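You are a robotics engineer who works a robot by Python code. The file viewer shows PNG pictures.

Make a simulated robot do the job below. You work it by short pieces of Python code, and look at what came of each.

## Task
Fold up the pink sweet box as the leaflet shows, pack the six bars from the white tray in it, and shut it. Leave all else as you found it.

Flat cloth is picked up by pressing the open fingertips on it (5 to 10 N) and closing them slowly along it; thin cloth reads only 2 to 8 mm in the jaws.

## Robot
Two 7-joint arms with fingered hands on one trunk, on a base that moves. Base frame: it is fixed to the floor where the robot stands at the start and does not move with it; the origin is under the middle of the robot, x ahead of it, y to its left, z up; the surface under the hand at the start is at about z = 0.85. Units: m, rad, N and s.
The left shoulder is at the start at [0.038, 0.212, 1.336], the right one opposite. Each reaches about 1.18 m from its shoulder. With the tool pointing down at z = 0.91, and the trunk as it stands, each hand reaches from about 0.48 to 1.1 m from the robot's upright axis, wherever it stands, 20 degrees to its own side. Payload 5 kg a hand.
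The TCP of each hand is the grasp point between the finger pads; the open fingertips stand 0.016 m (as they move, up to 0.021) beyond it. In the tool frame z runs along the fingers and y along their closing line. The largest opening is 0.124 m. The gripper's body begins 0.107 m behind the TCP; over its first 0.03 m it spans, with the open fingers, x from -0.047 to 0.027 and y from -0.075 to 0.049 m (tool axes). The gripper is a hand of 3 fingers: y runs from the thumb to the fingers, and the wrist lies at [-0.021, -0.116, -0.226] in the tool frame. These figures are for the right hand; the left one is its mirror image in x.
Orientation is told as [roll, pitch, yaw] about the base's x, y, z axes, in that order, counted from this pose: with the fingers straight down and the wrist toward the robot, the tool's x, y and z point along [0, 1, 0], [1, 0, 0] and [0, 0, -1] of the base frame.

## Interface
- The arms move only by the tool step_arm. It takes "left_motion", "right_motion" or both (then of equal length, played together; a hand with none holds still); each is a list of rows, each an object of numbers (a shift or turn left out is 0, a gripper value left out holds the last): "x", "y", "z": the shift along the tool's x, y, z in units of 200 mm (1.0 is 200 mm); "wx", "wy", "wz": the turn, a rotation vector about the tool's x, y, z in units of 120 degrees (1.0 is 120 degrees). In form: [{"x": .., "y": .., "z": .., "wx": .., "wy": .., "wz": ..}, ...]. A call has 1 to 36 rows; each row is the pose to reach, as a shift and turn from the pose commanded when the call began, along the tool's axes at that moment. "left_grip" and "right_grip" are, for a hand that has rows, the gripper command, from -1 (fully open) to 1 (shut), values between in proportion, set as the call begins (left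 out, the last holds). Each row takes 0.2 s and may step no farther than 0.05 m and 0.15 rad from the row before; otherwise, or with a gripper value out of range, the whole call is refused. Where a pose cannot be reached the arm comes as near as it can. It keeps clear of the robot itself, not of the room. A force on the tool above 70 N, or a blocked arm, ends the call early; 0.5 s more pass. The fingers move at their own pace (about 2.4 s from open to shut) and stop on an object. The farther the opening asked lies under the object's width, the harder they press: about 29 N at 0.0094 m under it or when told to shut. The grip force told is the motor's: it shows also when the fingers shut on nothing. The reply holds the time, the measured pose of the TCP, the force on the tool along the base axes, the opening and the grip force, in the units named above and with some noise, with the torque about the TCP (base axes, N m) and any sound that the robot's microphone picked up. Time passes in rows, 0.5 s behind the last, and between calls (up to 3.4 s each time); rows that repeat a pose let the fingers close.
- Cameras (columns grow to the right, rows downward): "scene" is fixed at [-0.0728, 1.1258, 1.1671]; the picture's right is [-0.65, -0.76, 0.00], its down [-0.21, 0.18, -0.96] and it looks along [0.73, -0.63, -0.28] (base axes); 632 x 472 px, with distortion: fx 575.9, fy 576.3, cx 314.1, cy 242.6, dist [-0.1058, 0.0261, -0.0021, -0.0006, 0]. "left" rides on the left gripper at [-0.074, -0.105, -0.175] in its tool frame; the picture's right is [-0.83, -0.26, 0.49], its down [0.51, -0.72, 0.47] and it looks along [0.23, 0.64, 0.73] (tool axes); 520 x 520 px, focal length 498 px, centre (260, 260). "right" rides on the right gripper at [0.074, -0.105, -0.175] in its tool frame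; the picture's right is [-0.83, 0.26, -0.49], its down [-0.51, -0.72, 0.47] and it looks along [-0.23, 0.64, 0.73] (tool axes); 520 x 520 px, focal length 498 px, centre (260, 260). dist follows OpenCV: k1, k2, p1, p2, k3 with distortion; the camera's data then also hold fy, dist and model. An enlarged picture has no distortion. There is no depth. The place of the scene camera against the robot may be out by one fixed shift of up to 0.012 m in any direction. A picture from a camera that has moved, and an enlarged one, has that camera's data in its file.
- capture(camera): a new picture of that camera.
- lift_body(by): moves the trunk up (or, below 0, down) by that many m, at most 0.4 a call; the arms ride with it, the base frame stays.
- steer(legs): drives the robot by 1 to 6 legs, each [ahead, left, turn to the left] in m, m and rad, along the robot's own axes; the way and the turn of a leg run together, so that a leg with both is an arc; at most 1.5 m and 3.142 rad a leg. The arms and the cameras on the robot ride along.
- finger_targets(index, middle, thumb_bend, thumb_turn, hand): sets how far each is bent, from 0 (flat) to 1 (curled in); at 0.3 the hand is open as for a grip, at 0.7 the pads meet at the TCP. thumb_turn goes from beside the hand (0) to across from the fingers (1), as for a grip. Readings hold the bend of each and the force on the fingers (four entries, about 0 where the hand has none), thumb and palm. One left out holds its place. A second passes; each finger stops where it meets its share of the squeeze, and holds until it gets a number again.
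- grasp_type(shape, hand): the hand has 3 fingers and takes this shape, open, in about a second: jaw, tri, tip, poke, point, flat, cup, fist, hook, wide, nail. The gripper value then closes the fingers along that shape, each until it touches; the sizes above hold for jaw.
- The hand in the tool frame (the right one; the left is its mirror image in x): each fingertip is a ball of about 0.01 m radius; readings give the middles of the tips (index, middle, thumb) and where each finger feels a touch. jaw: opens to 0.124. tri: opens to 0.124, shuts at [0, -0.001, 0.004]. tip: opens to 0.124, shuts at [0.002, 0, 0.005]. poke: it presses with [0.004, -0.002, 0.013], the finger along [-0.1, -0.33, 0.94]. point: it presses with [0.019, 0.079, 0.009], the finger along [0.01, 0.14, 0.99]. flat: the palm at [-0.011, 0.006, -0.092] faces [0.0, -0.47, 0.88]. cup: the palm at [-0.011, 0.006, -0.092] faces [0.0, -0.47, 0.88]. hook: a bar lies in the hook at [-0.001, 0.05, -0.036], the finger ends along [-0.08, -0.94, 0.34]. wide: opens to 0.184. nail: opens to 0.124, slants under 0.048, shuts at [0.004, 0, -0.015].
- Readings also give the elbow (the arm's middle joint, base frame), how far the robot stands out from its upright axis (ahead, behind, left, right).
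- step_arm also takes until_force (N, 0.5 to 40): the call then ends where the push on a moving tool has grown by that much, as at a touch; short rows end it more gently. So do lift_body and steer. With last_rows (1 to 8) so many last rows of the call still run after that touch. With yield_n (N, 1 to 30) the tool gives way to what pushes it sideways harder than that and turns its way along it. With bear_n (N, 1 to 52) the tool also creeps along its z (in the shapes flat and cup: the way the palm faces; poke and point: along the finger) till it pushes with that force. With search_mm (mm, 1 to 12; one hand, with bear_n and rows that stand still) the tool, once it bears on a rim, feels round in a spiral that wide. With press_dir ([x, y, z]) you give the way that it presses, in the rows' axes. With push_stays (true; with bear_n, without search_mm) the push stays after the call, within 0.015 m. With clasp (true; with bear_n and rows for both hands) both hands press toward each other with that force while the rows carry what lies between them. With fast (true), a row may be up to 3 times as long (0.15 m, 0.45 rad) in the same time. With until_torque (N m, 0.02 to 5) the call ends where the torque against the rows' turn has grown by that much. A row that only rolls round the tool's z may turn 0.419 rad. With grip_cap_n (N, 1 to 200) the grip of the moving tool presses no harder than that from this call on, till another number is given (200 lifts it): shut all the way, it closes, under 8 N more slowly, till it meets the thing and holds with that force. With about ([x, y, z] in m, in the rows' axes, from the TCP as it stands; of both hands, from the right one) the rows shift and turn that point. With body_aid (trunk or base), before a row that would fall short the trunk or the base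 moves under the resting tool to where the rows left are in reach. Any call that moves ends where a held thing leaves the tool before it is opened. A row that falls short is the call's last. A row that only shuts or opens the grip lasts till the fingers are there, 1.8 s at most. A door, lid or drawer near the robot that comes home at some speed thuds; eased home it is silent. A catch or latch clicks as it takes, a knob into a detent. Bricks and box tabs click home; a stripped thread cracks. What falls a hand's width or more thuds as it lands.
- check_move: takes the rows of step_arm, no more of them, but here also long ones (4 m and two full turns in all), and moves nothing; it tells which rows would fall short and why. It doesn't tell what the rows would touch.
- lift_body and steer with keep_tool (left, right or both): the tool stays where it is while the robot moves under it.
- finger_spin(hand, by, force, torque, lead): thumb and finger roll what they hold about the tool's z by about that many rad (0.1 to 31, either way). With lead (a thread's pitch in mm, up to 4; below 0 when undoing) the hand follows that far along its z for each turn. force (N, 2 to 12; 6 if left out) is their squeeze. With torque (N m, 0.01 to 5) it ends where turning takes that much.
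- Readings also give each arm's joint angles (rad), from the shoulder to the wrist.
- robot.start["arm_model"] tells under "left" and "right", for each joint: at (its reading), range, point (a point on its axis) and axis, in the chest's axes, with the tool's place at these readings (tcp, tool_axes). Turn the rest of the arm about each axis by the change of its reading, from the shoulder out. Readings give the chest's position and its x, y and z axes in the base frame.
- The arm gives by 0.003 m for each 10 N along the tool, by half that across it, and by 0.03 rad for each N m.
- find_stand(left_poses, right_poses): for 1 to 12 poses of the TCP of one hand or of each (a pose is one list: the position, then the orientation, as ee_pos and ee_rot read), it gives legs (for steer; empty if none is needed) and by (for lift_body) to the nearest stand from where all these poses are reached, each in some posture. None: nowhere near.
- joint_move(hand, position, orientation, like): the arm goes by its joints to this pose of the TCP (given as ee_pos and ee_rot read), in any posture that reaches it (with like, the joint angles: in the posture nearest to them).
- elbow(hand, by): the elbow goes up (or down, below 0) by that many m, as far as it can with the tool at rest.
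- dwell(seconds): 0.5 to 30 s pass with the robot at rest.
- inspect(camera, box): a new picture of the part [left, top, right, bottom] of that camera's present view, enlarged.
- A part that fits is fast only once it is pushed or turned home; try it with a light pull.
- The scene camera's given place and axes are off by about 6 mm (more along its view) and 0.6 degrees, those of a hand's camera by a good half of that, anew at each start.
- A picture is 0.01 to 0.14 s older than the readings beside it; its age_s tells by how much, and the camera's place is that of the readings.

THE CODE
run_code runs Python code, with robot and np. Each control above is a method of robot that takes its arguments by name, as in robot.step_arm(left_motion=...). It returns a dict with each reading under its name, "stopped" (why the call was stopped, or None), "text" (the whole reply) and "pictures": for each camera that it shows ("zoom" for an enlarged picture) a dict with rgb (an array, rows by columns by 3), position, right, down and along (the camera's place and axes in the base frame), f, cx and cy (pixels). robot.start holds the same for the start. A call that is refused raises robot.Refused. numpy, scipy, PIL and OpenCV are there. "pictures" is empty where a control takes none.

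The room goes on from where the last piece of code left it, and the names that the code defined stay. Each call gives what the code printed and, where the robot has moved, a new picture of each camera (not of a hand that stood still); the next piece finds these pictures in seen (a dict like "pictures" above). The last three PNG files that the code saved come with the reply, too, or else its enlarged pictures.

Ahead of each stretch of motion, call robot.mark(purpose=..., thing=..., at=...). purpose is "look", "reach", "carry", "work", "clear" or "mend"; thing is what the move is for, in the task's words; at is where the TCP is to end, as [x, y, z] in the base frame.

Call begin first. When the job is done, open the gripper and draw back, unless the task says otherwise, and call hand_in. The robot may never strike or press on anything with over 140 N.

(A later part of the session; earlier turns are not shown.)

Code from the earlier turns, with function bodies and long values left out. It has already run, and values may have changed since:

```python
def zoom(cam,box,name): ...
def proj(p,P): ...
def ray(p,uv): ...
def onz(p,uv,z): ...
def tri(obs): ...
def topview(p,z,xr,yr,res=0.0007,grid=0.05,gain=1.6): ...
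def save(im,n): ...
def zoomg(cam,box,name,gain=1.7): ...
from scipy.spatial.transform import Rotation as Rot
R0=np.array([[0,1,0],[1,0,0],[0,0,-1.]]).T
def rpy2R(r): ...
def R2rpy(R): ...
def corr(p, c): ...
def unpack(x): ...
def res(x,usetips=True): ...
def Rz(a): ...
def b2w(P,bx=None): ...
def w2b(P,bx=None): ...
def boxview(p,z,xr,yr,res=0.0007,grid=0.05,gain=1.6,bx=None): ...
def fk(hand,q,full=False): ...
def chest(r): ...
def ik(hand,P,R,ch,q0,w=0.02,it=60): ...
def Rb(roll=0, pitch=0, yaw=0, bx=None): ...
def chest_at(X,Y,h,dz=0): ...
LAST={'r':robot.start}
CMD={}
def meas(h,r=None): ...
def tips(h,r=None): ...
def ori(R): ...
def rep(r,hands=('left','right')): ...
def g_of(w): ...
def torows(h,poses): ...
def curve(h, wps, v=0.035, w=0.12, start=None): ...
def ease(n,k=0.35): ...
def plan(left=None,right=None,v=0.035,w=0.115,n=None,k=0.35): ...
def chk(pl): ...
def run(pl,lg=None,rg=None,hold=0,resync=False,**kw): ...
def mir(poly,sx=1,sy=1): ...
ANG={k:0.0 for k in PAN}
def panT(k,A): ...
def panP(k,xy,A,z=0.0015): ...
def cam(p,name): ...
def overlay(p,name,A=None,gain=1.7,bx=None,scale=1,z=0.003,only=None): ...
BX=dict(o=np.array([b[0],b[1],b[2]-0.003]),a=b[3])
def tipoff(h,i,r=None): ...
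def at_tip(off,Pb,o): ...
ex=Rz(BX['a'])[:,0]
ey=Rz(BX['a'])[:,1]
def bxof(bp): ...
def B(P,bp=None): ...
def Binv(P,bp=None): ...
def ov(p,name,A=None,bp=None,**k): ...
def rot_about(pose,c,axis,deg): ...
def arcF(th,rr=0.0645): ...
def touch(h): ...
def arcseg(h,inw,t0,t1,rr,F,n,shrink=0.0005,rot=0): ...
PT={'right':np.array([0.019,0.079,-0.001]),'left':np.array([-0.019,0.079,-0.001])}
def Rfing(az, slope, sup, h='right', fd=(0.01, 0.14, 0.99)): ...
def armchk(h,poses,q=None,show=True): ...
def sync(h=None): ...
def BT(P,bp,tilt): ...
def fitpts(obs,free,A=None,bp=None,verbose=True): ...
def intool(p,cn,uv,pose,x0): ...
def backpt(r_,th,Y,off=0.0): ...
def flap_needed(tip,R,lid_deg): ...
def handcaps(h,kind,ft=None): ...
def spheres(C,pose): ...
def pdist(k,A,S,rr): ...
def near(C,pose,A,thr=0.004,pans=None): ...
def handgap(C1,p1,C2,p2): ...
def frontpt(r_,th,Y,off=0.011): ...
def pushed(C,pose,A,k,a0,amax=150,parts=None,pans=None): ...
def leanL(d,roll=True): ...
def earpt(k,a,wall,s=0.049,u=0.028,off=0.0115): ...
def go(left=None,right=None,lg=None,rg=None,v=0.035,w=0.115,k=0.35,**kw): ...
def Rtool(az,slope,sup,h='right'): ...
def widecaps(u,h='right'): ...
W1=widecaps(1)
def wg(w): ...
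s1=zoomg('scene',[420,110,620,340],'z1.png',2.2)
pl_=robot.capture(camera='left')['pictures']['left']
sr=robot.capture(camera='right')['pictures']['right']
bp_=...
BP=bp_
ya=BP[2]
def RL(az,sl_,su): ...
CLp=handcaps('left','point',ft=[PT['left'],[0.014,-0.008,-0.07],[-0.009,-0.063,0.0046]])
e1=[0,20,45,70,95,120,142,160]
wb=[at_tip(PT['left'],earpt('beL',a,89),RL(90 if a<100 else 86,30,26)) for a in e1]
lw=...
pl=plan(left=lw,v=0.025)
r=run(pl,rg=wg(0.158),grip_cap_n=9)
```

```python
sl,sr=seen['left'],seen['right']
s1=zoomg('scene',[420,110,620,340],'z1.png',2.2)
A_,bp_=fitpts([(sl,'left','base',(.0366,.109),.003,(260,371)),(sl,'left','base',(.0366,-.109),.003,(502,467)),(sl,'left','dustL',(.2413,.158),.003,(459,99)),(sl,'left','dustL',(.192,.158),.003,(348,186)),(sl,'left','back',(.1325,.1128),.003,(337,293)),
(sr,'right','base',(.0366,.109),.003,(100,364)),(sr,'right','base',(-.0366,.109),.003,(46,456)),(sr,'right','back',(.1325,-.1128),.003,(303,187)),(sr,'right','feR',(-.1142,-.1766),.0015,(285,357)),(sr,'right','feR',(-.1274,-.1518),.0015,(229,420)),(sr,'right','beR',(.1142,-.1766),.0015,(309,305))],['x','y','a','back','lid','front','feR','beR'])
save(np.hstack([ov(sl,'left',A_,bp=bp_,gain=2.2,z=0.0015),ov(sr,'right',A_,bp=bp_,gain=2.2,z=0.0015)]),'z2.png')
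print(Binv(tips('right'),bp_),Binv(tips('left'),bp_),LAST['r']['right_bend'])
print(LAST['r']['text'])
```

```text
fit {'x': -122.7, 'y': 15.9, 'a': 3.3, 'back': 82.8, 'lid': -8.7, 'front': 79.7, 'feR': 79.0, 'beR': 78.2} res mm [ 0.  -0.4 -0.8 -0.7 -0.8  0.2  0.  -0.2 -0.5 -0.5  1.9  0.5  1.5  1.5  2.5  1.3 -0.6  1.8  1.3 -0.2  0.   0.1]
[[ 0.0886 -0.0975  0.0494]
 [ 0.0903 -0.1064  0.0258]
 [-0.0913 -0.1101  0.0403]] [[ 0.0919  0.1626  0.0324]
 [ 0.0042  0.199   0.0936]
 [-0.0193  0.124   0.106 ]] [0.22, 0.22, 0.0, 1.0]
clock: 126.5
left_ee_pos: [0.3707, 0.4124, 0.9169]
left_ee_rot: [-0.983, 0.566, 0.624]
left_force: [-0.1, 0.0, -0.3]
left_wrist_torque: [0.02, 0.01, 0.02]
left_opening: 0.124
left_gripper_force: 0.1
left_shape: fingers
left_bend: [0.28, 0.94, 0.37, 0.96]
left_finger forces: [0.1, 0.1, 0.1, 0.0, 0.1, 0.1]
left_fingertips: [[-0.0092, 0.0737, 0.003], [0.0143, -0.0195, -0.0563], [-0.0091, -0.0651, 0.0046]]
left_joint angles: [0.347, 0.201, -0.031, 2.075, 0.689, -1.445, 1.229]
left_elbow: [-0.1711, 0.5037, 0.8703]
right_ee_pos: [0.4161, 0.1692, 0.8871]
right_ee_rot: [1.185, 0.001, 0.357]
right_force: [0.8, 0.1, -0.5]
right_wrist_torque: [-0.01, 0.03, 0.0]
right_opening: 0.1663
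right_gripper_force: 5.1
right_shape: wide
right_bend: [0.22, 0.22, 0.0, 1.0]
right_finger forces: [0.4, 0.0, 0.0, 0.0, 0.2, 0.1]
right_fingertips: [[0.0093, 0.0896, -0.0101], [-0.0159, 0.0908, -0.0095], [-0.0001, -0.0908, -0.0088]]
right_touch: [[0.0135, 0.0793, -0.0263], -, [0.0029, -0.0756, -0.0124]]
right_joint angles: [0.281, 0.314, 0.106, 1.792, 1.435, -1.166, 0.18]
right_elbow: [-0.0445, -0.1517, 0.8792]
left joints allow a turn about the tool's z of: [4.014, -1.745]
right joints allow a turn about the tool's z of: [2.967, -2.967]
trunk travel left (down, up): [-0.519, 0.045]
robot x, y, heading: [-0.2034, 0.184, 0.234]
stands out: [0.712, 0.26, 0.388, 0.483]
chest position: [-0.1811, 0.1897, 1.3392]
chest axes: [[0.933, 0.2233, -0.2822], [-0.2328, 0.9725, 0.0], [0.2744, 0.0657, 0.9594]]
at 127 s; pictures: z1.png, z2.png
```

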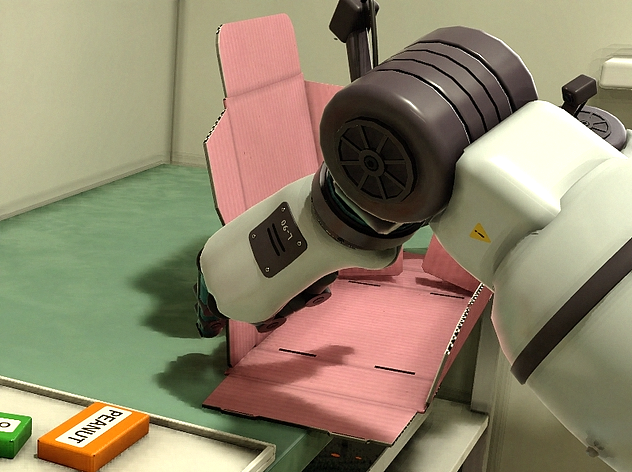

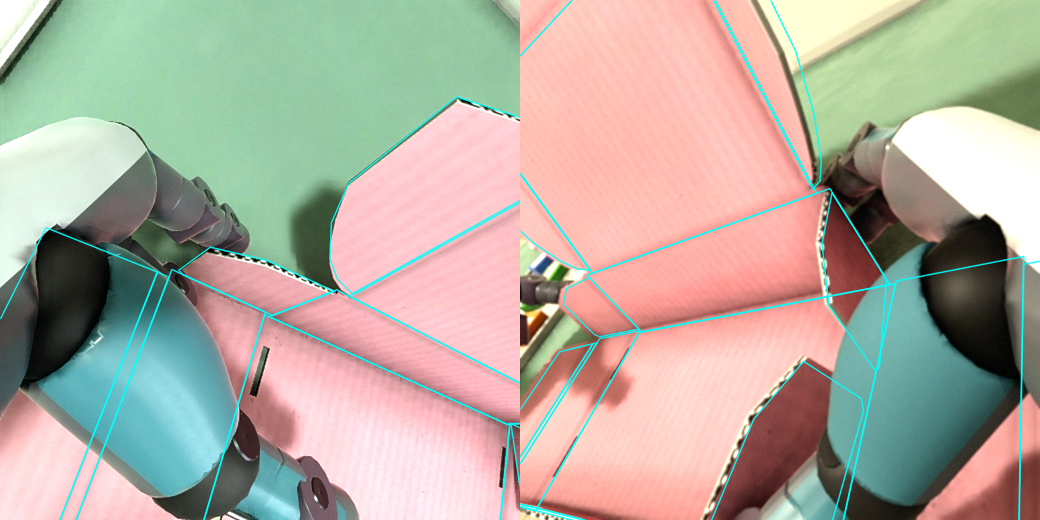

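```python
BP=bp_; ya=BP[2]; sync('right'); P,R=CMD['right']; eyb=Rz(np.radians(BP[2]))@ey; exb=Rz(np.radians(BP[2]))@ex
print(Binv(w2b(P)),ori(R))
robot.mark(purpose='mend',thing='front and back walls, grip them firmly',at=list(P+0.007*eyb))
tgt=(b2w(Binv(w2b(P))*0+w2b(P))+0.007*eyb,R)
r=run({'right':[(P+0.007*eyb*u,R) for u in(0.3,0.7,1,1,1)]},rg=0.0,grip_cap_n=10)
print(Binv(tips('right')),touch('right'),r['right_bend'])
sr=robot.capture(camera='right')['pictures']['right']; sl=robot.capture(camera='left')['pictures']['left']
save(np.hstack([ov(sl,'left',gain=2.2,z=0.0015),ov(sr,'right',gain=2.2,z=0.0015)]),'z2.png')
```

```text
[-0.0012 -0.0967  0.037 ] [67.  15.8 17.1]
t 128.0 stopped: None | []
  right P [-0.117  -0.0757  0.0379] rpy [67.  15.7 17.1] F [-0.1 -1.1  0. ] open 0.1575 gf 9.6 ff [1.2, 0.0, 0.1, 0.0, 1.4, 0.0] elbow [-0.64 -0.28  0.03]
   ["right joints allow a turn about the tool's z of: [2.967, -2.967]"]
[[ 0.0876 -0.09    0.0489]
 [ 0.0872 -0.0975  0.0243]
 [-0.0857 -0.103   0.0403]] [[0.0123, 0.0762, -0.0231], None, [0.0015, -0.0754, -0.0109]] [0.24, 0.24, 0.0, 1.0]
at 128 s; pictures: scene, right, z2.png
```

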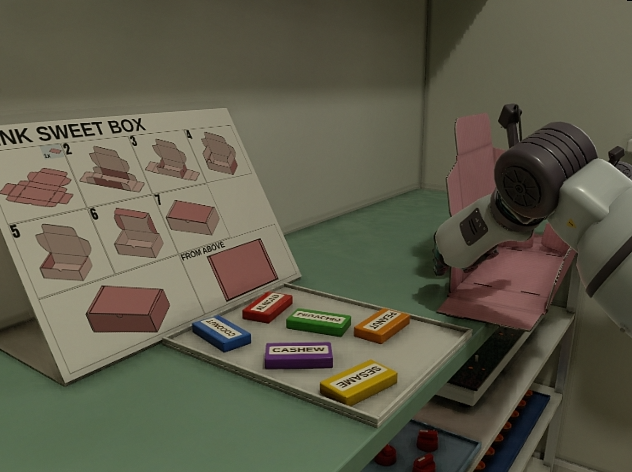

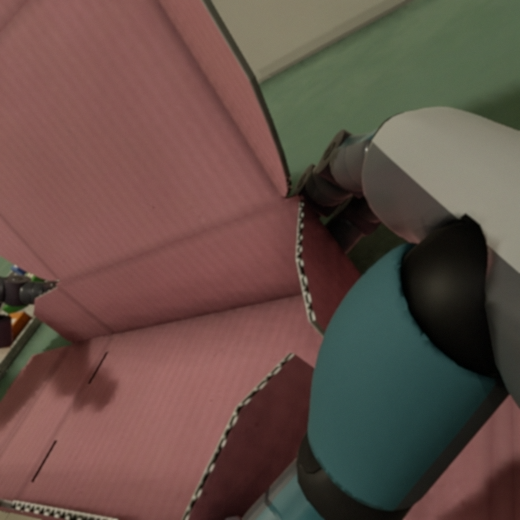

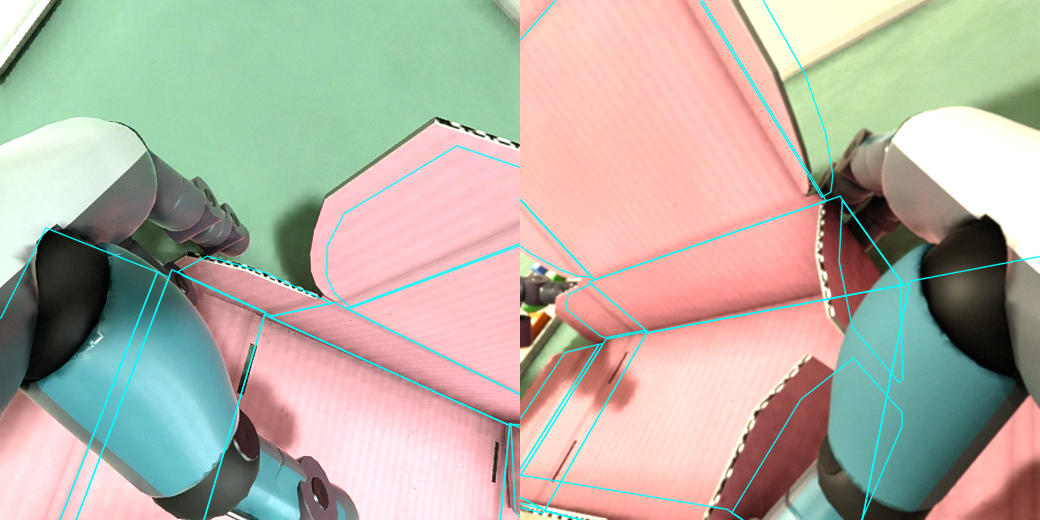

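```python
r=robot.dwell(seconds=2); rep(r,['right'])
print(Binv(tips('right')),touch('right'),r['right_bend'])
sr=robot.capture(camera='right')['pictures']['right']; sl=robot.capture(camera='left')['pictures']['left']
save(np.hstack([np.clip(sl['rgb']*2.0,0,255).astype(np.uint8),np.clip(sr['rgb']*2.0,0,255).astype(np.uint8)]),'z2.png')
```

```text
t 131.4 stopped: None | []
  right P [-0.1173 -0.0761  0.0384] rpy [66.9 15.7 17.2] F [-0.8 -1.2  2.6] open 0.14 gf 10.3 ff [5.1, 4.0, 0.0, 0.1, 10.1, 0.0] elbow [-0.64 -0.28  0.03]
[[ 0.0792 -0.0853  0.0482]
 [ 0.0782 -0.0924  0.0242]
 [-0.0759 -0.0981  0.0394]] [[0.0108, 0.0684, -0.018], [-0.0152, 0.0697, 0.0014], [-0.0001, -0.0677, -0.0051]] [0.28, 0.27, 0.38, 0.97]
at 131 s; pictures: scene, right, z2.png
```

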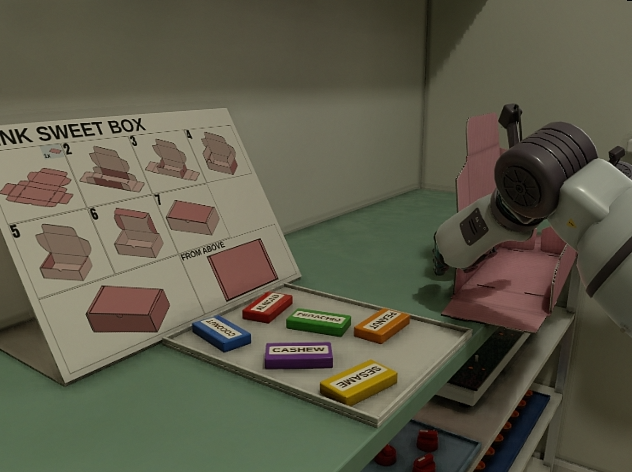

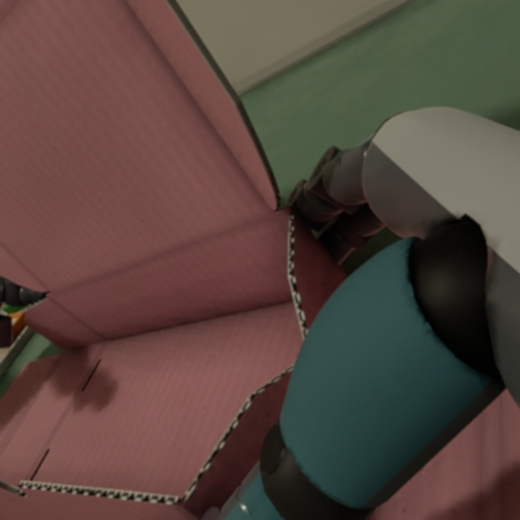

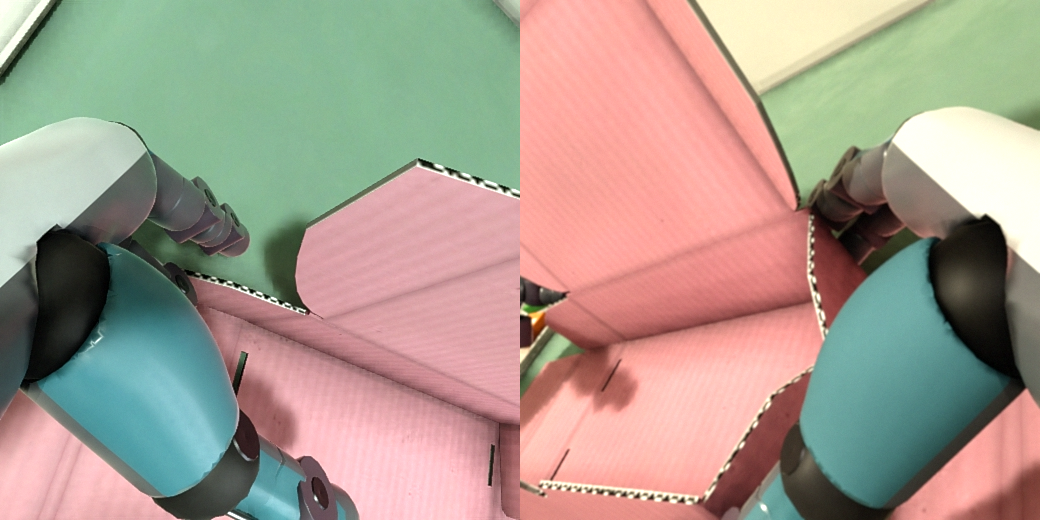

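```python
s1=zoomg('scene',[420,220,600,350],'z1.png',2.2)
A_,bp_=fitpts([(sl,'left','base',(.0366,-.109),.003,(492,465)),(sl,'left','base',(.0506,.109),.003,(245,353)),(sl,'left','dustL',(.2413,.158),.003,(419,163)),(sl,'left','dustL',(.192,.158),.003,(308,230)),(sl,'left','back',(.1325,.1128),.003,(309,315)),
(sr,'right','base',(.0366,.109),.003,(92,375)),(sr,'right','back',(.1325,-.1128),.003,(289,210)),(sr,'right','front',(-.1325,-.1128),.0015,(181,500)),(sr,'right','front',(-.1325,-.011),.0015,(21,486)),(sr,'right','feR',(-.1274,-.1518),.0015,(250,399))],['x','y','a','back','lid','front','feR'])
BP=bp_; ya=BP[2]; ANG.update({k:A_[k] for k in('back','lid','front')})
save(ov(s1,'scene',gain=2.2),'z1.png')
print(Binv(tips('right')),Binv(tips('left')))
```

```text
fit {'x': -128.4, 'y': 26.7, 'a': 4.9, 'back': 90.8, 'lid': -8.6, 'front': 92.7, 'feR': 82.7} res mm [-1.5 -0.2  0.  -0.  -0.7  0.  -0.5 -0.2 -0.7 -0.6  3.1  0.7  2.4  1.   1.6  1.5  2.4 -0.1 -0.   0.5]
[[ 0.0816 -0.0986  0.0482]
 [ 0.0804 -0.1057  0.0242]
 [-0.0738 -0.1072  0.0394]] [[ 0.1009  0.1488  0.0325]
 [ 0.0231  0.2021  0.0945]
 [-0.0113  0.1132  0.1061]]
at 131 s; pictures: z1.png
```

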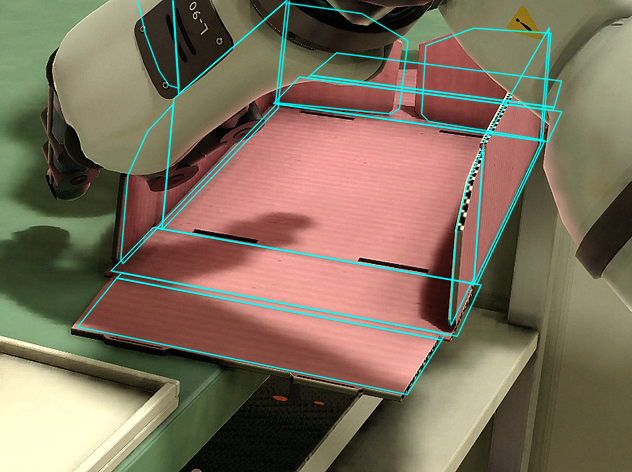

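```python
BP=BP+np.array([0.001,0.001,0]); ANG.update(back=91,front=92,feR=80,beR=80); sync('left'); PT['left']=tipoff('left',0)
CLp=handcaps('left','point')
e1=[0,20,45,70,95,120,143,163]
wb=[at_tip(PT['left'],earpt('beL',a,91),RL(90 if a<100 else 87,30,38)) for a in e1]
Rp=meas('right'); Rp=(w2b(Rp[0]),Rp[1])
for p,a in zip(wb,e1): print(a,near(CLp,p,dict(ANG,beL=a),thr=0.006),handgap(CLp,p,W1,Rp))
robot.mark(purpose='work',thing='left back ear, fold in',at=list(b2w(wb[-1][0])))
r=go(left=wb,v=0.015)
print(Binv(tips('left'))[0],touch('left'),'R',r['right_finger forces'],touch('right'))
sr=robot.capture(camera='right')['pictures']['right']; sl=robot.capture(camera='left')['pictures']['left']
A=dict(ANG,beL=165)
save(np.hstack([ov(sl,'left',A,gain=2.2,z=0.0015),ov(sr,'right',A,gain=2.2,z=0.0015)]),'z2.png')
```

```text
0 ['index-beL -0'] (0.228, 'thumb-thumb')
20 ['index-beL 0'] (0.226, 'thumb-thumb')
45 ['index-beL 1'] (0.217, 'thumb-thumb')
70 ['index-beL 1'] (0.202, 'thumb-thumb')
95 ['index-beL 0'] (0.183, 'thumb-thumb')
120 ['index-beL 0'] (0.157, 'thumb-thumb')
143 ['index-beL 0'] (0.141, 'thumb-thumb')
163 ['index-beL 0'] (0.132, 'thumb-thumb')
t 134.2 stopped: None | []
  left P [-0.1519  0.0777  0.0631] rpy [-61.7  -9.   49.8] F [-1.5  1.5  0.8] open 0.1212 gf 0.3 ff [0.5, 0.0, 0.1, 0.1, 0.0, 0.0] elbow [-0.63  0.39  0.02]
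   ["left joints allow a turn about the tool's z of: [1.047, -1.571]"]
[0.0404 0.0665 0.0274] [[-0.0139, 0.0808, 0.0107], None, None] R [5.0, 4.9, 0.0, 0.0, 9.3, 0.0] [[0.0116, 0.07, -0.0152], [-0.0147, 0.0712, 0.0022], [0.0004, -0.0683, -0.0049]]
at 134 s; pictures: scene, left, z2.png
```

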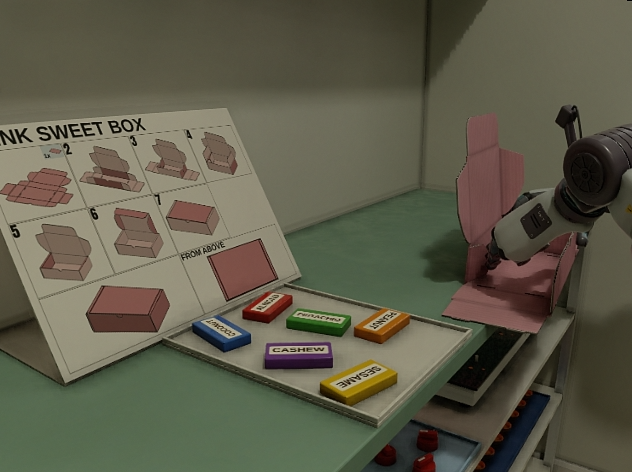

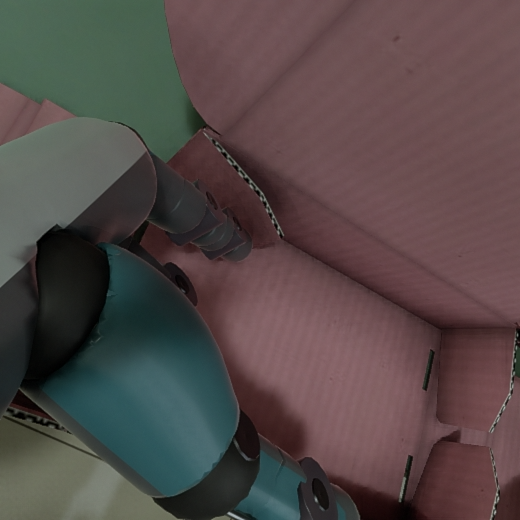

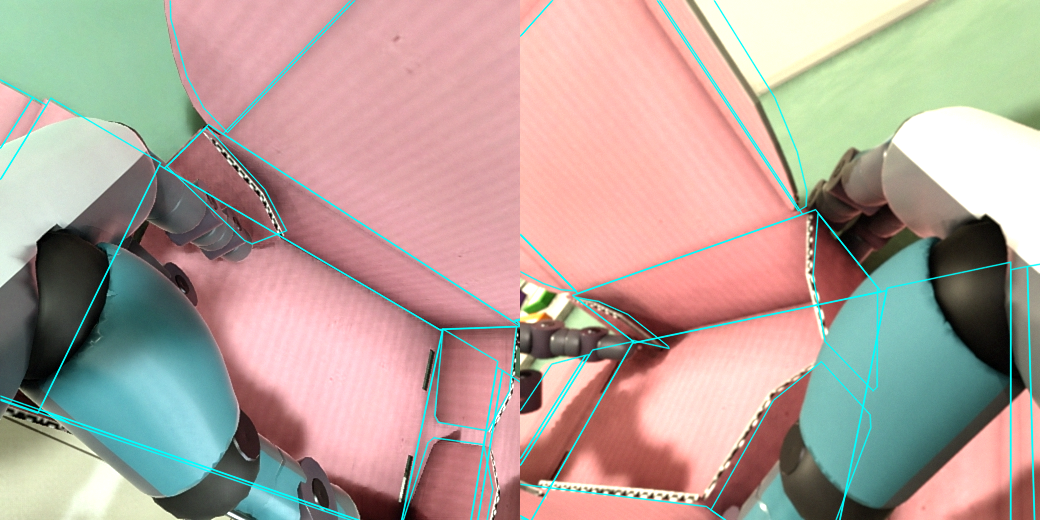

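```python
tr=[at_tip(PT['left'],earpt('beL',a,91,s=s_),RL(88,30,38)) for a,s_ in[(135,0.05),(105,0.051),(78,0.053)]]+[at_tip(PT['left'],B(p),RL(92,30,36)) for p in[(-0.005,0.175,0.034),(-0.055,0.199,0.034),(-0.088,0.193,0.031),(-0.09,0.164,0.03)]]
pl=plan(left=tr,v=0.026)
print([near(CLp,(w2b(p[0]),p[1]),dict(ANG,beL=88)) for p in pl['left']])
e2=[(0,90),(20,90),(45,91),(70,93),(95,95),(120,97),(143,99),(163,100)]
wf=[at_tip(PT['left'],earpt('feL',a,92),RL(az,30,36)) for a,az in e2]
for p,(a,_) in zip(wf,e2): print(a,near(CLp,p,dict(ANG,beL=88,feL=a),thr=0.008))
armchk('left',[tr[-1],wf[-1]]);
```

```text
[['index-beL -11'], ['index-beL -9'], ['index-beL 0'], [], [], [], [], [], [], []]
0 ['index-feL -1']
20 ['index-feL 1']
45 ['index-feL 0']
70 ['index-feL 0']
95 ['index-feL 1']
120 ['index-feL 1']
143 ['index-feL 1', 'middle-front 2', 'middle-feL 2']
163 ['index-feL 0', 'middle-front 3', 'middle-feL 4']
left [-0.295  0.169  0.065] err 0.000 0.000 marg 0.07 [-0.04  0.58 -0.13  2.44  0.75 -1.16  1.49] elbow [-0.77  0.55  0.09] wrist [-0.4   0.34  0.22]
left [-0.241  0.087  0.063] err 0.000 0.000 marg 0.22 [ 0.28  0.59 -0.43  2.3   0.75 -1.18  1.55] elbow [-0.64  0.55  0.08] wrist [-0.32  0.27  0.22]
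at 134 s; pictures: none, as the robot has not moved
```

```python
tr=[at_tip(PT['left'],earpt('beL',a,91,s=s_),RL(az,30,38)) for a,s_,az in[(135,0.05,88),(105,0.051,90),(78,0.053,92)]]+[at_tip(PT['left'],B(p),RL(az,30,38)) for p,az in[((-0.005,0.175,0.034),95),((-0.055,0.199,0.034),98),((-0.088,0.193,0.031),99),((-0.09,0.164,0.03),99)]]
e2=[(0,99,38),(20,99,38),(45,99,40),(70,99,43),(95,100,47),(120,101,52),(143,103,56),(165,105,58)]
wf=[at_tip(PT['left'],earpt('feL',a,92),RL(az,30,su)) for a,az,su in e2]
res_=[near(CLp,p,dict(ANG,beL=88,feL=a),thr=0.009) for p,(a,_,_) in zip(wf,e2)]; print(res_)
armchk('left',[tr[-1],wf[-1]])
robot.mark(purpose='reach',thing='left front ear',at=list(b2w(tr[-1][0])))
r=go(left=tr,v=0.026)
sr=robot.capture(camera='right')['pictures']['right']; sl=robot.capture(camera='left')['pictures']['left']
A=dict(ANG,beL=88)
save(np.hstack([ov(sl,'left',A,gain=2.2,z=0.0015),ov(sr,'right',A,gain=2.2,z=0.0015)]),'z2.png')
print(Binv(tips('left'))[0],touch('left'))
```

```text
[['index-feL -4'], ['index-feL 1'], ['index-feL 0'], ['index-feL 0'], ['index-feL 1'], ['index-feL 1', 'index-beL 8'], ['index-feL 1', 'middle-front -4', 'middle-feL -3'], ['index-feL 0', 'middle-front -1', 'middle-feL 1']]
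left [-0.295  0.175  0.067] err 0.000 0.000 marg 0.11 [ 0.01  0.67 -0.15  2.4   0.9  -1.16  1.44] elbow [-0.74  0.59  0.11] wrist [-0.38  0.36  0.22]
left [-0.227  0.078  0.082] err 0.000 0.000 marg 0.26 [ 0.57  0.67 -0.62  2.25  0.93 -1.37  1.95] elbow [-0.54  0.57  0.12] wrist [-0.27  0.25  0.26]
t 136.9 stopped: None | []
  left P [-0.296   0.1747  0.0661] rpy [-61.3  12.6  24.9] F [ 0.3  0.4 -0.3] open 0.1212 gf 0.1 ff [0.0, 0.0, 0.0, 0.0, 0.0, 0.0] elbow [-0.76  0.5   0.06]
   ["left joints allow a turn about the tool's z of: [4.189, -1.571]"]
[-0.0931  0.1627  0.0308] None
at 137 s; pictures: scene, left, z2.png
```

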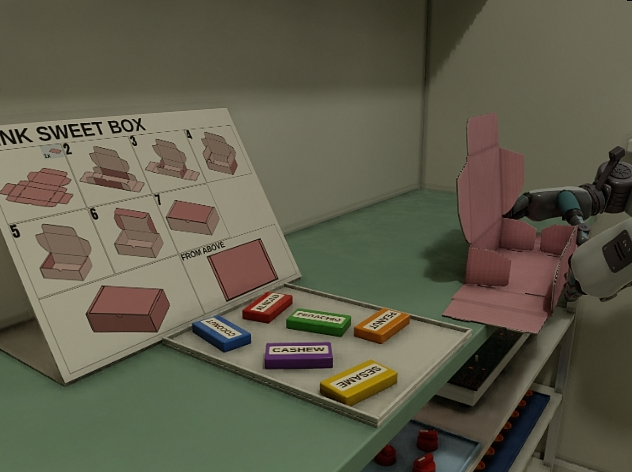

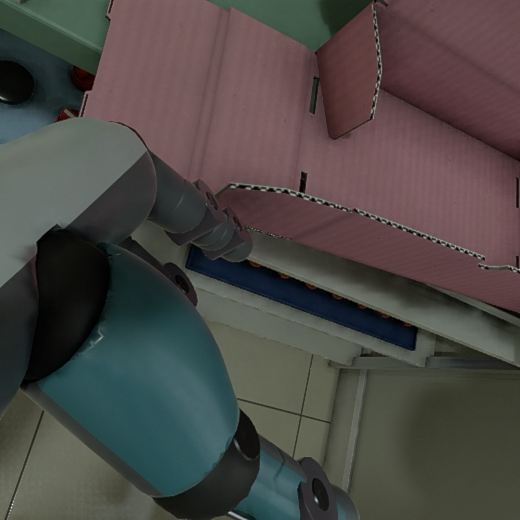

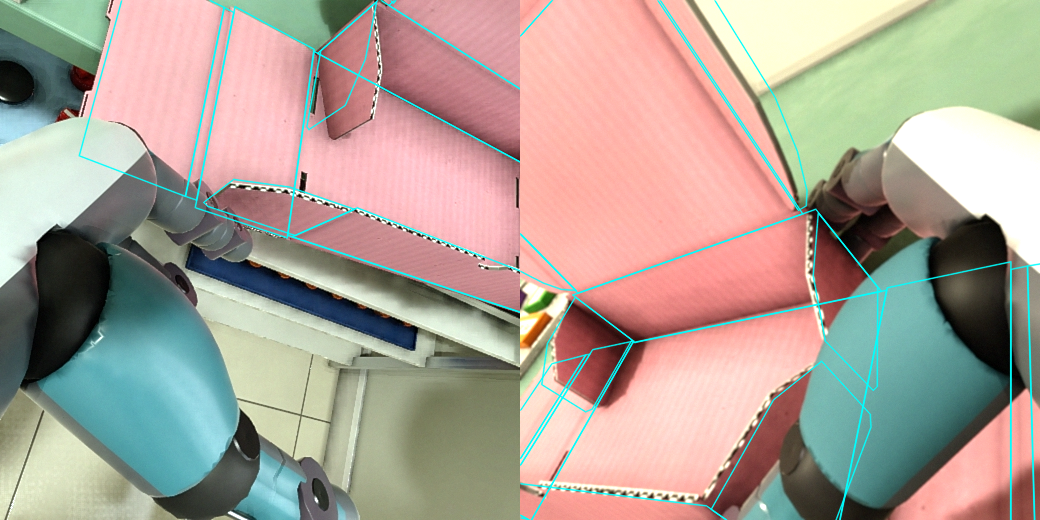

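```python
ANG.update(beL=102)
def mind(C,pose,A,parts,pans):
    sp=spheres(C,pose); return min(pdist(k,A,*sp[n]) for n in parts for k in pans)
for sl_ in(30,42,52):
  for su in(10,25,40):
    o=[]
    for az in(80,90,100,110,120):
        ds=[]
        for a in(120,143,160):
            p=at_tip(PT['left'],earpt('feL',a,92),RL(az,sl_,su)); A=dict(ANG,feL=a)
            ds.append(min(mind(CLp,p,A,['middle','thumb','palm'],['front','feL','beL','dustL','sideL']),mind(CLp,p,A,['index'],['front','beL','dustL'])))
        o.append('%d:%.0f'%(az,min(ds)*1000))
    print(sl_,su,o)
```

```text
30 10 ['80:-1', '90:6', '100:4', '110:7', '120:8']
30 25 ['80:-1', '90:2', '100:2', '110:3', '120:8']
30 40 ['80:0', '90:-2', '100:1', '110:-2', '120:2']
42 10 ['80:-1', '90:3', '100:2', '110:5', '120:8']
42 25 ['80:1', '90:-1', '100:1', '110:-1', '120:3']
42 40 ['80:-4', '90:-3', '100:-6', '110:-5', '120:-4']
52 10 ['80:1', '90:-0', '100:-0', '110:1', '120:7']
52 25 ['80:-1', '90:-3', '100:-3', '110:-4', '120:-2']
52 40 ['80:-7', '90:-2', '100:-6', '110:-5', '120:-6']
at 137 s; pictures: none, as the robot has not moved
```

```python
sync('left')
e2=[(0,100,36),(20,101,33),(45,103,29),(70,106,25),(95,110,21),(120,114,17),(143,118,15),(163,120,14)]
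wf=[at_tip(PT['left'],earpt('feL',a,92),RL(az,30,su)) for a,az,su in e2]
print([near(CLp,p,dict(ANG,feL=a),thr=0.006) for p,(a,_,_) in zip(wf,e2)]); armchk('left',[wf[-1]])
robot.mark(purpose='work',thing='left front ear, fold in',at=list(b2w(wf[-1][0])))
r=go(left=wf,v=0.015)
print(Binv(tips('left'))[0],touch('left'),'R',r['right_finger forces'],touch('right'))
sr=robot.capture(camera='right')['pictures']['right']; sl=robot.capture(camera='left')['pictures']['left']
A=dict(ANG,feL=160)
save(np.hstack([ov(sl,'left',A,gain=2.2,z=0.0015),ov(sr,'right',A,gain=2.2,z=0.0015)]),'z2.png')
```

```text
[['index-feL -4'], ['index-feL 0'], ['index-feL 0'], ['index-feL 0'], ['index-feL 1'], ['index-feL 1'], ['index-feL 1'], ['index-feL 0']]
left [-0.242  0.126  0.04 ] err 0.000 0.000 marg 0.45 [ 0.31  0.64 -0.35  2.06  1.34 -1.06  0.58] elbow [-0.63  0.57  0.09] wrist [-0.25  0.35  0.16]
t 139.2 stopped: None | []
  left P [-0.2415  0.1234  0.0386] rpy [-50.   41.1 -32.8] F [0.3 0.4 0. ] open 0.1215 gf 0.0 ff [0.6, 0.0, 0.1, 0.0, 0.0, 0.0] elbow [-0.65  0.52  0.06]
   ["left joints allow a turn about the tool's z of: [3.491, -2.443]"]
[-0.0458  0.0664  0.0269] [[-0.0101, 0.0663, 0.009], None, None] R [4.9, 5.0, 0.0, 0.0, 9.7, 0.0] [[0.0121, 0.0702, -0.0169], [-0.0164, 0.0712, 0.0022], [-0.0001, -0.0677, -0.0049]]
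at 139 s; pictures: scene, left, z2.png
```

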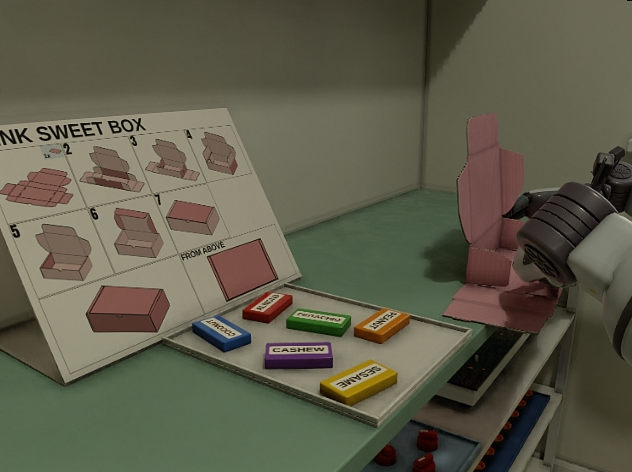

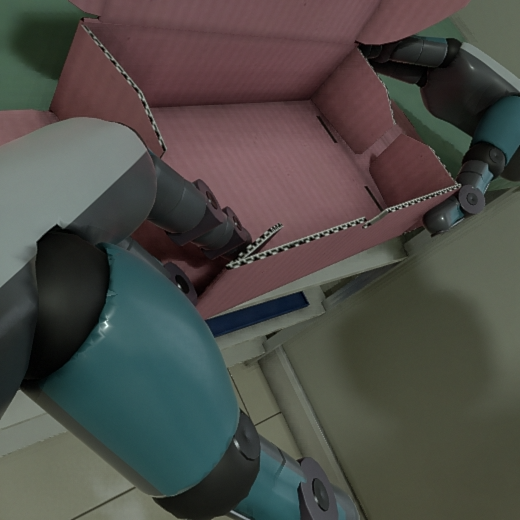

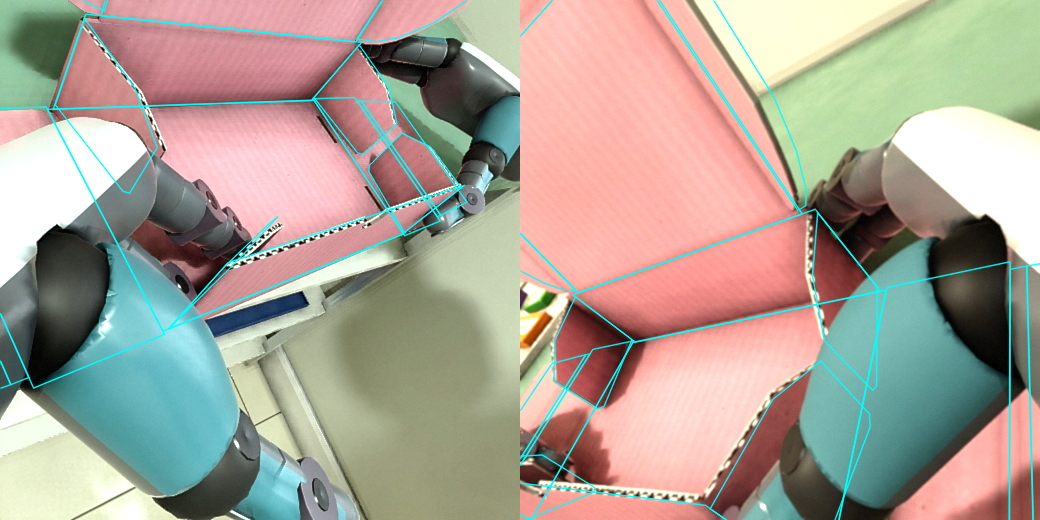

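```python
ANG['feL']=163
ps=robot.capture(camera='scene')['pictures']['scene']
pl_=robot.capture(camera='left')['pictures']['left']
pr_=robot.capture(camera='right')['pictures']['right']
g=lambda p:np.clip(p['rgb'].astype(float)*1.5,0,255).astype(np.uint8)
save(g(ps),'s.png'); save(np.hstack([g(pl_),g(pr_)]),'h.png')
print(LAST['r']['text'])
```

```text
clock: 139.2
left_ee_pos: [0.2475, 0.3378, 0.8887]
left_ee_rot: [-1.048, 0.243, -0.125]
left_force: [0.2, 0.5, 0.0]
left_wrist_torque: [-0.03, -0.02, 0.02]
left_opening: 0.1215
left_gripper_force: 0.0
left_shape: fingers
left_bend: [0.3, 1.0, 0.37, 0.95]
left_finger forces: [0.6, 0.0, 0.1, 0.0, 0.0, 0.0]
left_fingertips: [[-0.0092, 0.0714, 0.0047], [0.0144, -0.0092, -0.0699], [-0.0091, -0.0651, 0.0046]]
left_touch: [[-0.0101, 0.0663, 0.009], -, -]
left_joint angles: [0.258, 0.499, -0.227, 2.056, 1.279, -1.206, 0.534]
left_elbow: [-0.2435, 0.6217, 0.9086]
right_ee_pos: [0.4149, 0.1751, 0.8877]
right_ee_rot: [1.184, 0.001, 0.359]
right_force: [0.5, -1.0, 2.5]
right_wrist_torque: [0.03, -0.12, -0.01]
right_opening: 0.1387
right_gripper_force: 9.9
right_shape: wide
right_bend: [0.27, 0.27, 0.38, 0.97]
right_finger forces: [4.9, 5.0, 0.0, 0.0, 9.7, 0.0]
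right_fingertips: [[0.0093, 0.0799, -0.0007], [-0.0149, 0.0781, 0.0015], [0.0016, -0.0766, -0.0008]]
right_touch: [[0.0121, 0.0702, -0.0169], [-0.0164, 0.0712, 0.0022], [-0.0001, -0.0677, -0.0049]]
right_joint angles: [0.283, 0.307, 0.099, 1.801, 1.426, -1.159, 0.185]
right_elbow: [-0.0471, -0.1482, 0.8779]
left joints allow a turn about the tool's z of: [3.491, -2.443]
trunk travel left (down, up): [-0.519, 0.045]
robot x, y, heading: [-0.2034, 0.184, 0.234]
stands out: [0.702, 0.26, 0.522, 0.477]
chest position: [-0.1822, 0.1895, 1.3398]
chest axes: [[0.9326, 0.2232, -0.2836], [-0.2327, 0.9725, 0.0], [0.2758, 0.066, 0.9589]]
at 139 s; pictures: s.png, h.png
```

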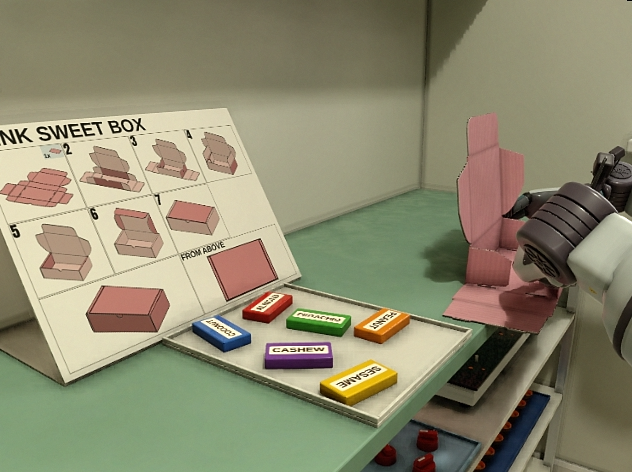

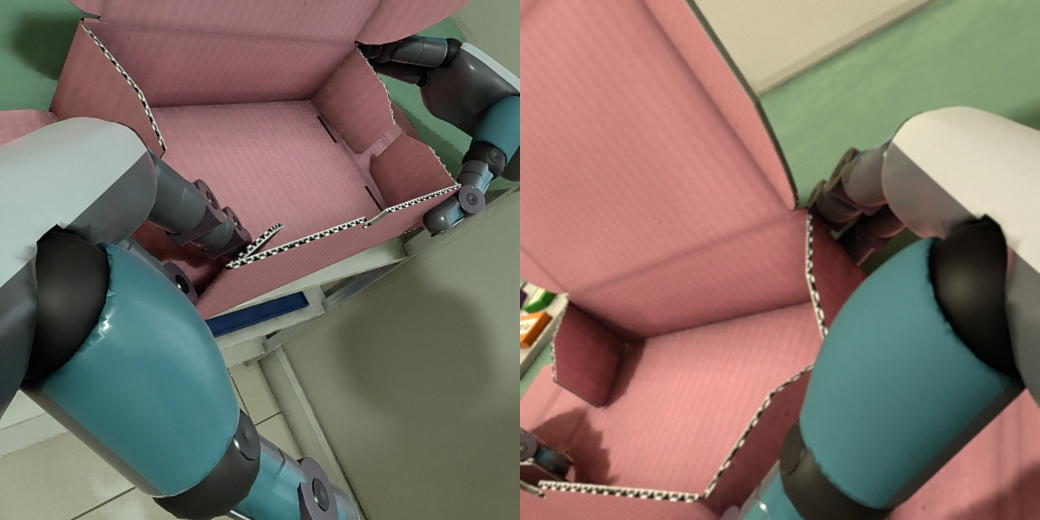

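```python
z1=zoomg('left',[200,100,480,380],None); z2=zoomg('left',[30,0,290,260],None); z3=zoomg('right',[0,230,290,520],None)
save(ov(z1,'left',gain=1.5),'a.png'); save(ov(z2,'left',gain=1.5),'b.png'); save(ov(z3,'right',gain=1.5),'c.png')
```

```text
at 139 s; pictures: a.png, b.png, c.png
```

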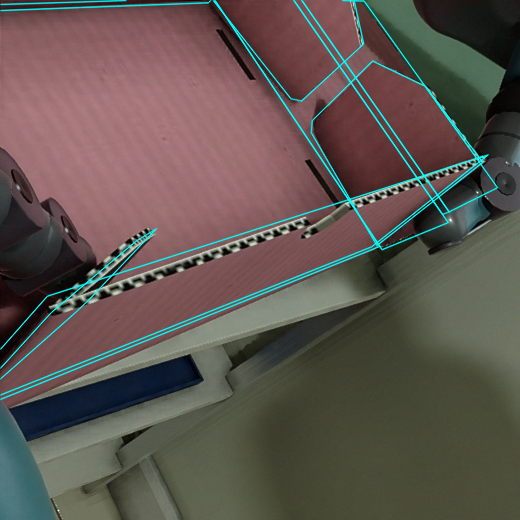

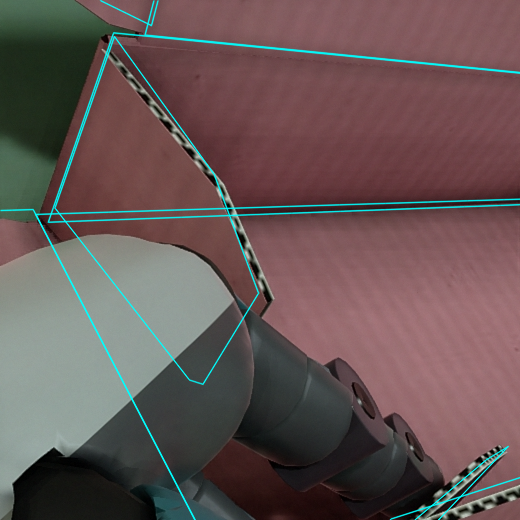

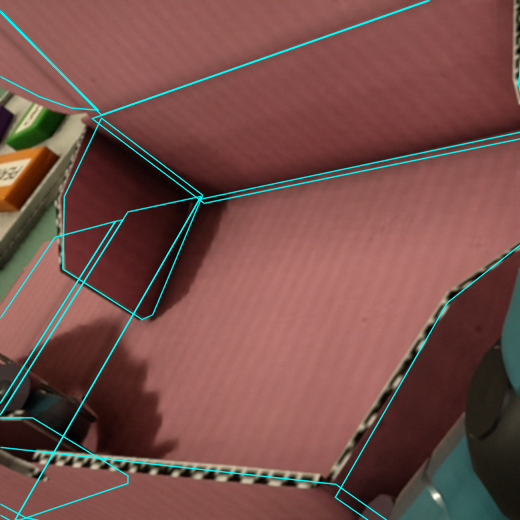

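```python
def RS(slope,azo=0,sy=1,pitch=0):
    # fingers inboard/on top, thumb outboard; sy=+1 left side, -1 right side
    return Rz(BX['a'])@Rz(np.radians(BP[2]+sy*azo))@Rot.from_euler('zxy',[-90*sy,-(90-slope)*sy,pitch],degrees=True).as_matrix()@R0
def Aside(al,de,S='L',A=None):
    A=dict(A or ANG); A['side'+S]=al; A['strip'+S]=de/2; A['inner'+S]=de/2; return A
def rollpt(al,de,s,X=0,S='L',off=0.011):
    sy=1 if S=='L' else -1
    return panP('inner'+S,(X,sy*(0.186+s)),Aside(al,de,S),z=0.0015-off)[0]
def Tq(a,k): return k*(min(a,33)+0.31*max(a-33,0)+3.5)/1000
for al,de,s in [(4,5,.05),(8,10,.05),(16,22,.048),(25,37,.046),(40,52,.045),(60,64,.043),(80,74,.042),(90,80,.04),(90,100,.04),(90,115,.04)]:
    c=rollpt(al,de,s,off=0.0015)[1:]; h0=np.array([0.116,0.0015]); h1=panP('stripL',(0,0.1825),Aside(al,de))[0][1:]
    M=np.array([[-(c-h0)[1],(c-h0)[0]],[-(c-h1)[1],(c-h1)[0]]]); F=np.linalg.solve(M,[Tq(al,2.75),Tq(de/2,2.6)])
    t=np.radians(al+de); n=np.array([-np.sin(t),np.cos(t)]); d=np.array([np.cos(t),np.sin(t)])
    print(al,de,'c',np.round(rollpt(al,de,s)[1:],3),'F',np.round(F,2),'mu %.2f'%(F@d/(F@n)),'tip %.3f'%(Tq(al,2.75)+F[1]*0.232))
def jawtips(w,h='left'):
    u=w/0.124; z=0.005*4*u*(1-u); s=-1 if h=='left' else 1
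    return np.array([[s*0.0085,0.01+0.061*u,0.005-0.001*u+z],[-s*0.016,0.01+0.062*u,0.005+z],[0,-0.011-0.061*u,0.004-0.002*u+z]])
ft=jawtips(0.045); fo=ft[:2].mean(0)
poses=[at_tip(fo,B(p),R) for p,R in[((-0.04,0.27,-0.024),RS(12,20)),((-0.037,0.231,-0.022),RS(12,18)),(rollpt(25,37,.046,-0.035),RS(30,12)),(rollpt(60,64,.043,-0.015),RS(48,4)),(rollpt(90,90,.04,0),RS(58,0)),(rollpt(90,180,.04,0),RS(90,0))]]
armchk('left',poses)
print([ (j['range']) for j in robot.start['arm_model']['left']['joints']] if 'joints' in robot.start['arm_model']['left'] else robot.start['arm_model']['left'])
```

```text
4 5 c [0.237 0.004] F [-3.99 -0.21] mu -9.59 tip -0.029
8 10 c [0.236 0.017] F [-2.   -0.15] mu -4.06 tip -0.002
16 22 c [0.227 0.043] F [-1.56 -0.21] mu -1.72 tip 0.004
25 37 c [0.209 0.068] F [-1.61 -0.43] mu -0.93 tip -0.021
40 52 c [0.177 0.094] F [-1.61 -0.82] mu -0.47 tip -0.084
60 64 c [0.132 0.105] F [-1.4  -1.59] mu -0.26 tip -0.246
80 74 c [0.091 0.098] F [-0.93 -1.98] mu -0.01 tip -0.320
90 80 c [0.074 0.088] F [-0.66 -2.25] mu 0.11 tip -0.374
90 100 c [0.069 0.073] F [-0.51 -2.6 ] mu 0.39 tip -0.455
90 115 c [0.069 0.061] F [-0.39 -3.01] mu 0.63 tip -0.550
left [-0.2    0.306 -0.054] err 0.000 0.000 marg 0.41 [ 0.21  0.16  0.34  1.37  2.19 -1.6  -1.8 ] elbow [-0.68  0.38  0.01] wrist [-0.28  0.54 -0.12]
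left [-0.194  0.268 -0.052] err 0.000 0.000 marg 0.43 [ 0.22  0.14  0.28  1.39  2.18 -1.57 -1.81] elbow [-0.67  0.37  0.01] wrist [-0.27  0.5  -0.12]
left [-0.191  0.256  0.045] err 0.000 0.000 marg 0.65 [ 0.19  0.32  0.17  1.76  2.01 -1.35 -1.46] elbow [-0.68  0.45  0.03] wrist [-0.24  0.5   0.06]
left [-0.162  0.188  0.09 ] err 0.000 0.000 marg 0.62 [ 0.39  0.53 -0.13  1.9   1.8  -1.22 -1.16] elbow [-0.59  0.53  0.07] wrist [-0.18  0.42  0.18]
left [-0.14   0.13   0.071] err 0.000 0.000 marg 0.65 [ 0.58  0.58 -0.4   1.86  1.67 -1.16 -1.04] elbow [-0.52  0.54  0.1 ] wrist [-0.14  0.35  0.2 ]
left [-0.142  0.157  0.034] err 0.000 0.000 marg 0.59 [ 0.94  0.75 -0.88  1.92  1.34 -1.21 -0.63] elbow [-0.43  0.6   0.2 ] wrist [-0.13  0.27  0.26]
{'at': [0.1775, 0.79378, 0.52203, 2.05547, 0.9163, -1.51687, 0.02304], 'range': [[-1.15192, 2.96706], [-0.40143, 2.56563], [-2.56563, 2.56563], [0.03491, 2.51327], [-2.86234, 2.86234], [-2.00713, 2.00713], [-3.00197, 3.00197]], 'point': [[0.02, 0.1279, 0.0], [0.02, 0.2117, 0.0], [0.0378, 0.3141, -0.099], [0.1076, 0.5654, -0.3121], [0.2154, 0.5907, -0.2173], [0.4081, 0.5838, 0.0129], [0.4522, 0.5838, -0.02]], 'axis': [[0.0, -1.0, 0.0], [0.9843, 0.0, 0.1766], [-0.1238, -0.713, 0.6901], [0.5999, -0.6078, -0.5203], [-0.6417, 0.0229, -0.7666], [-0.0139, -0.9997, -0.0182], [-0.8004, 0.0002, 0.5995]], 'slides': [False, False, False, False, False, False, False], 'tcp': [0.5821, 0.5624, -0.1714], 'tool_axes': [[0.0001, 1.0, -0.0002], [0.9605, 0.0, 0.2784], [0.2784, -0.0002, -0.9605]]}
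at 139 s; pictures: none, as the robot has not moved
```

```python
seenS=sorted({(v['clock'],v['left_shape'],v['right_shape']) for k,v in list(globals().items()) if isinstance(v,dict) and 'left_shape' in v})
print(seenS)
sync('left'); print(Binv(tips('left')), Binv(w2b(CMD['left'][0])))
CLp=handcaps('left','x'); po=tipoff('left',0)
wp=[at_tip(po,earpt('feL',135,92,s=0.050),RL(108,28,12)),at_tip(po,earpt('feL',105,92,s=0.050),RL(96,26,8)),at_tip(po,earpt('feL',78,92,s=0.050),RL(88,26,4)),at_tip(po,B((-0.03,0.19,0.04)),RL(84,26,-5))]
for p,a in zip(wp,(135,105,90,90)):
    print(np.round(Binv(w2b(b2w(p[0])+p[1]@po)),3),near(CLp,p,dict(ANG,feL=a),0.006))
armchk('left',wp)
```

```text
[(0.0, 'jaw', 'jaw'), (139.2, 'fingers', 'wide')]
[[-0.0458  0.0664  0.0269]
 [-0.0791  0.1676  0.0626]
 [-0.1649  0.1245  0.0597]] [-0.1055  0.1051  0.0386]
[-0.025  0.085  0.028] ['index-feL 1']
[-0.017  0.111  0.028] ['index-feL 1']
[-0.022  0.134  0.028] []
[-0.03  0.19  0.04] []
left [-0.228  0.132  0.037] err 0.000 0.000 marg 0.41 [ 0.19  0.56 -0.24  2.1   1.21 -0.98  0.66] elbow [-0.68  0.54  0.07] wrist [-0.28  0.35  0.15]
left [-0.225  0.146  0.032] err 0.000 0.000 marg 0.37 [ 0.07  0.56 -0.21  2.15  1.11 -0.78  0.74] elbow [-0.73  0.54  0.08] wrist [-0.33  0.36  0.13]
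left [-0.232  0.161  0.028] err 0.000 0.000 marg 0.33 [-0.02  0.56 -0.18  2.19  1.   -0.65  0.78] elbow [-0.76  0.54  0.08] wrist [-0.36  0.36  0.12]
left [-0.245  0.216  0.03 ] err 0.000 0.000 marg 0.34 [-0.12  0.74 -0.16  2.18  1.23 -0.4   0.55] elbow [-0.78  0.61  0.14] wrist [-0.38  0.41  0.1 ]
at 139 s; pictures: none, as the robot has not moved
```

```python
sync('right')
wp[-1]=at_tip(po,B((-0.035,0.20,0.05)),RL(82,26,-18))
robot.mark(purpose='clear',thing='left front ear of the box',at=list(b2w(wp[-1][0])))
pl=plan(left=wp,v=0.03,w=0.11); n=len(pl['left']); pl['right']=[CMD['right']]*n
r=run(pl,rg=wg(0.144))
print(r['right_fingertips'],touch('right'))
```

```text
t 141.8 stopped: None | []
  left P [-0.2461  0.2324  0.0265] rpy [-61.5 -17.4   3.6] F [-0.   1.2 -1.1] open 0.1215 gf 0.0 ff [0.1, 0.0, 0.1, 0.1, 0.1, 0.0] elbow [-0.83  0.51  0.09]
  right P [-0.1178 -0.0734  0.0371] rpy [66.9 16.2 17.3] F [ 0.7 -0.9 -0.6] open 0.1435 gf 0.0 ff [1.1, 1.0, 0.0, 0.0, 1.8, 0.0] elbow [-0.64 -0.28  0.03]
   ["left joints allow a turn about the tool's z of: [3.142, -2.618]", "right joints allow a turn about the tool's z of: [2.967, -2.967]"]
[[0.0089, 0.0834, -0.0024], [-0.0143, 0.0811, -0.0002], [0.0013, -0.0793, -0.0032]] [[0.0115, 0.0721, -0.0158], [-0.0151, 0.0729, 0.0008], [0.0007, -0.0694, -0.0086]]
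at 142 s; pictures: scene, right, left
```

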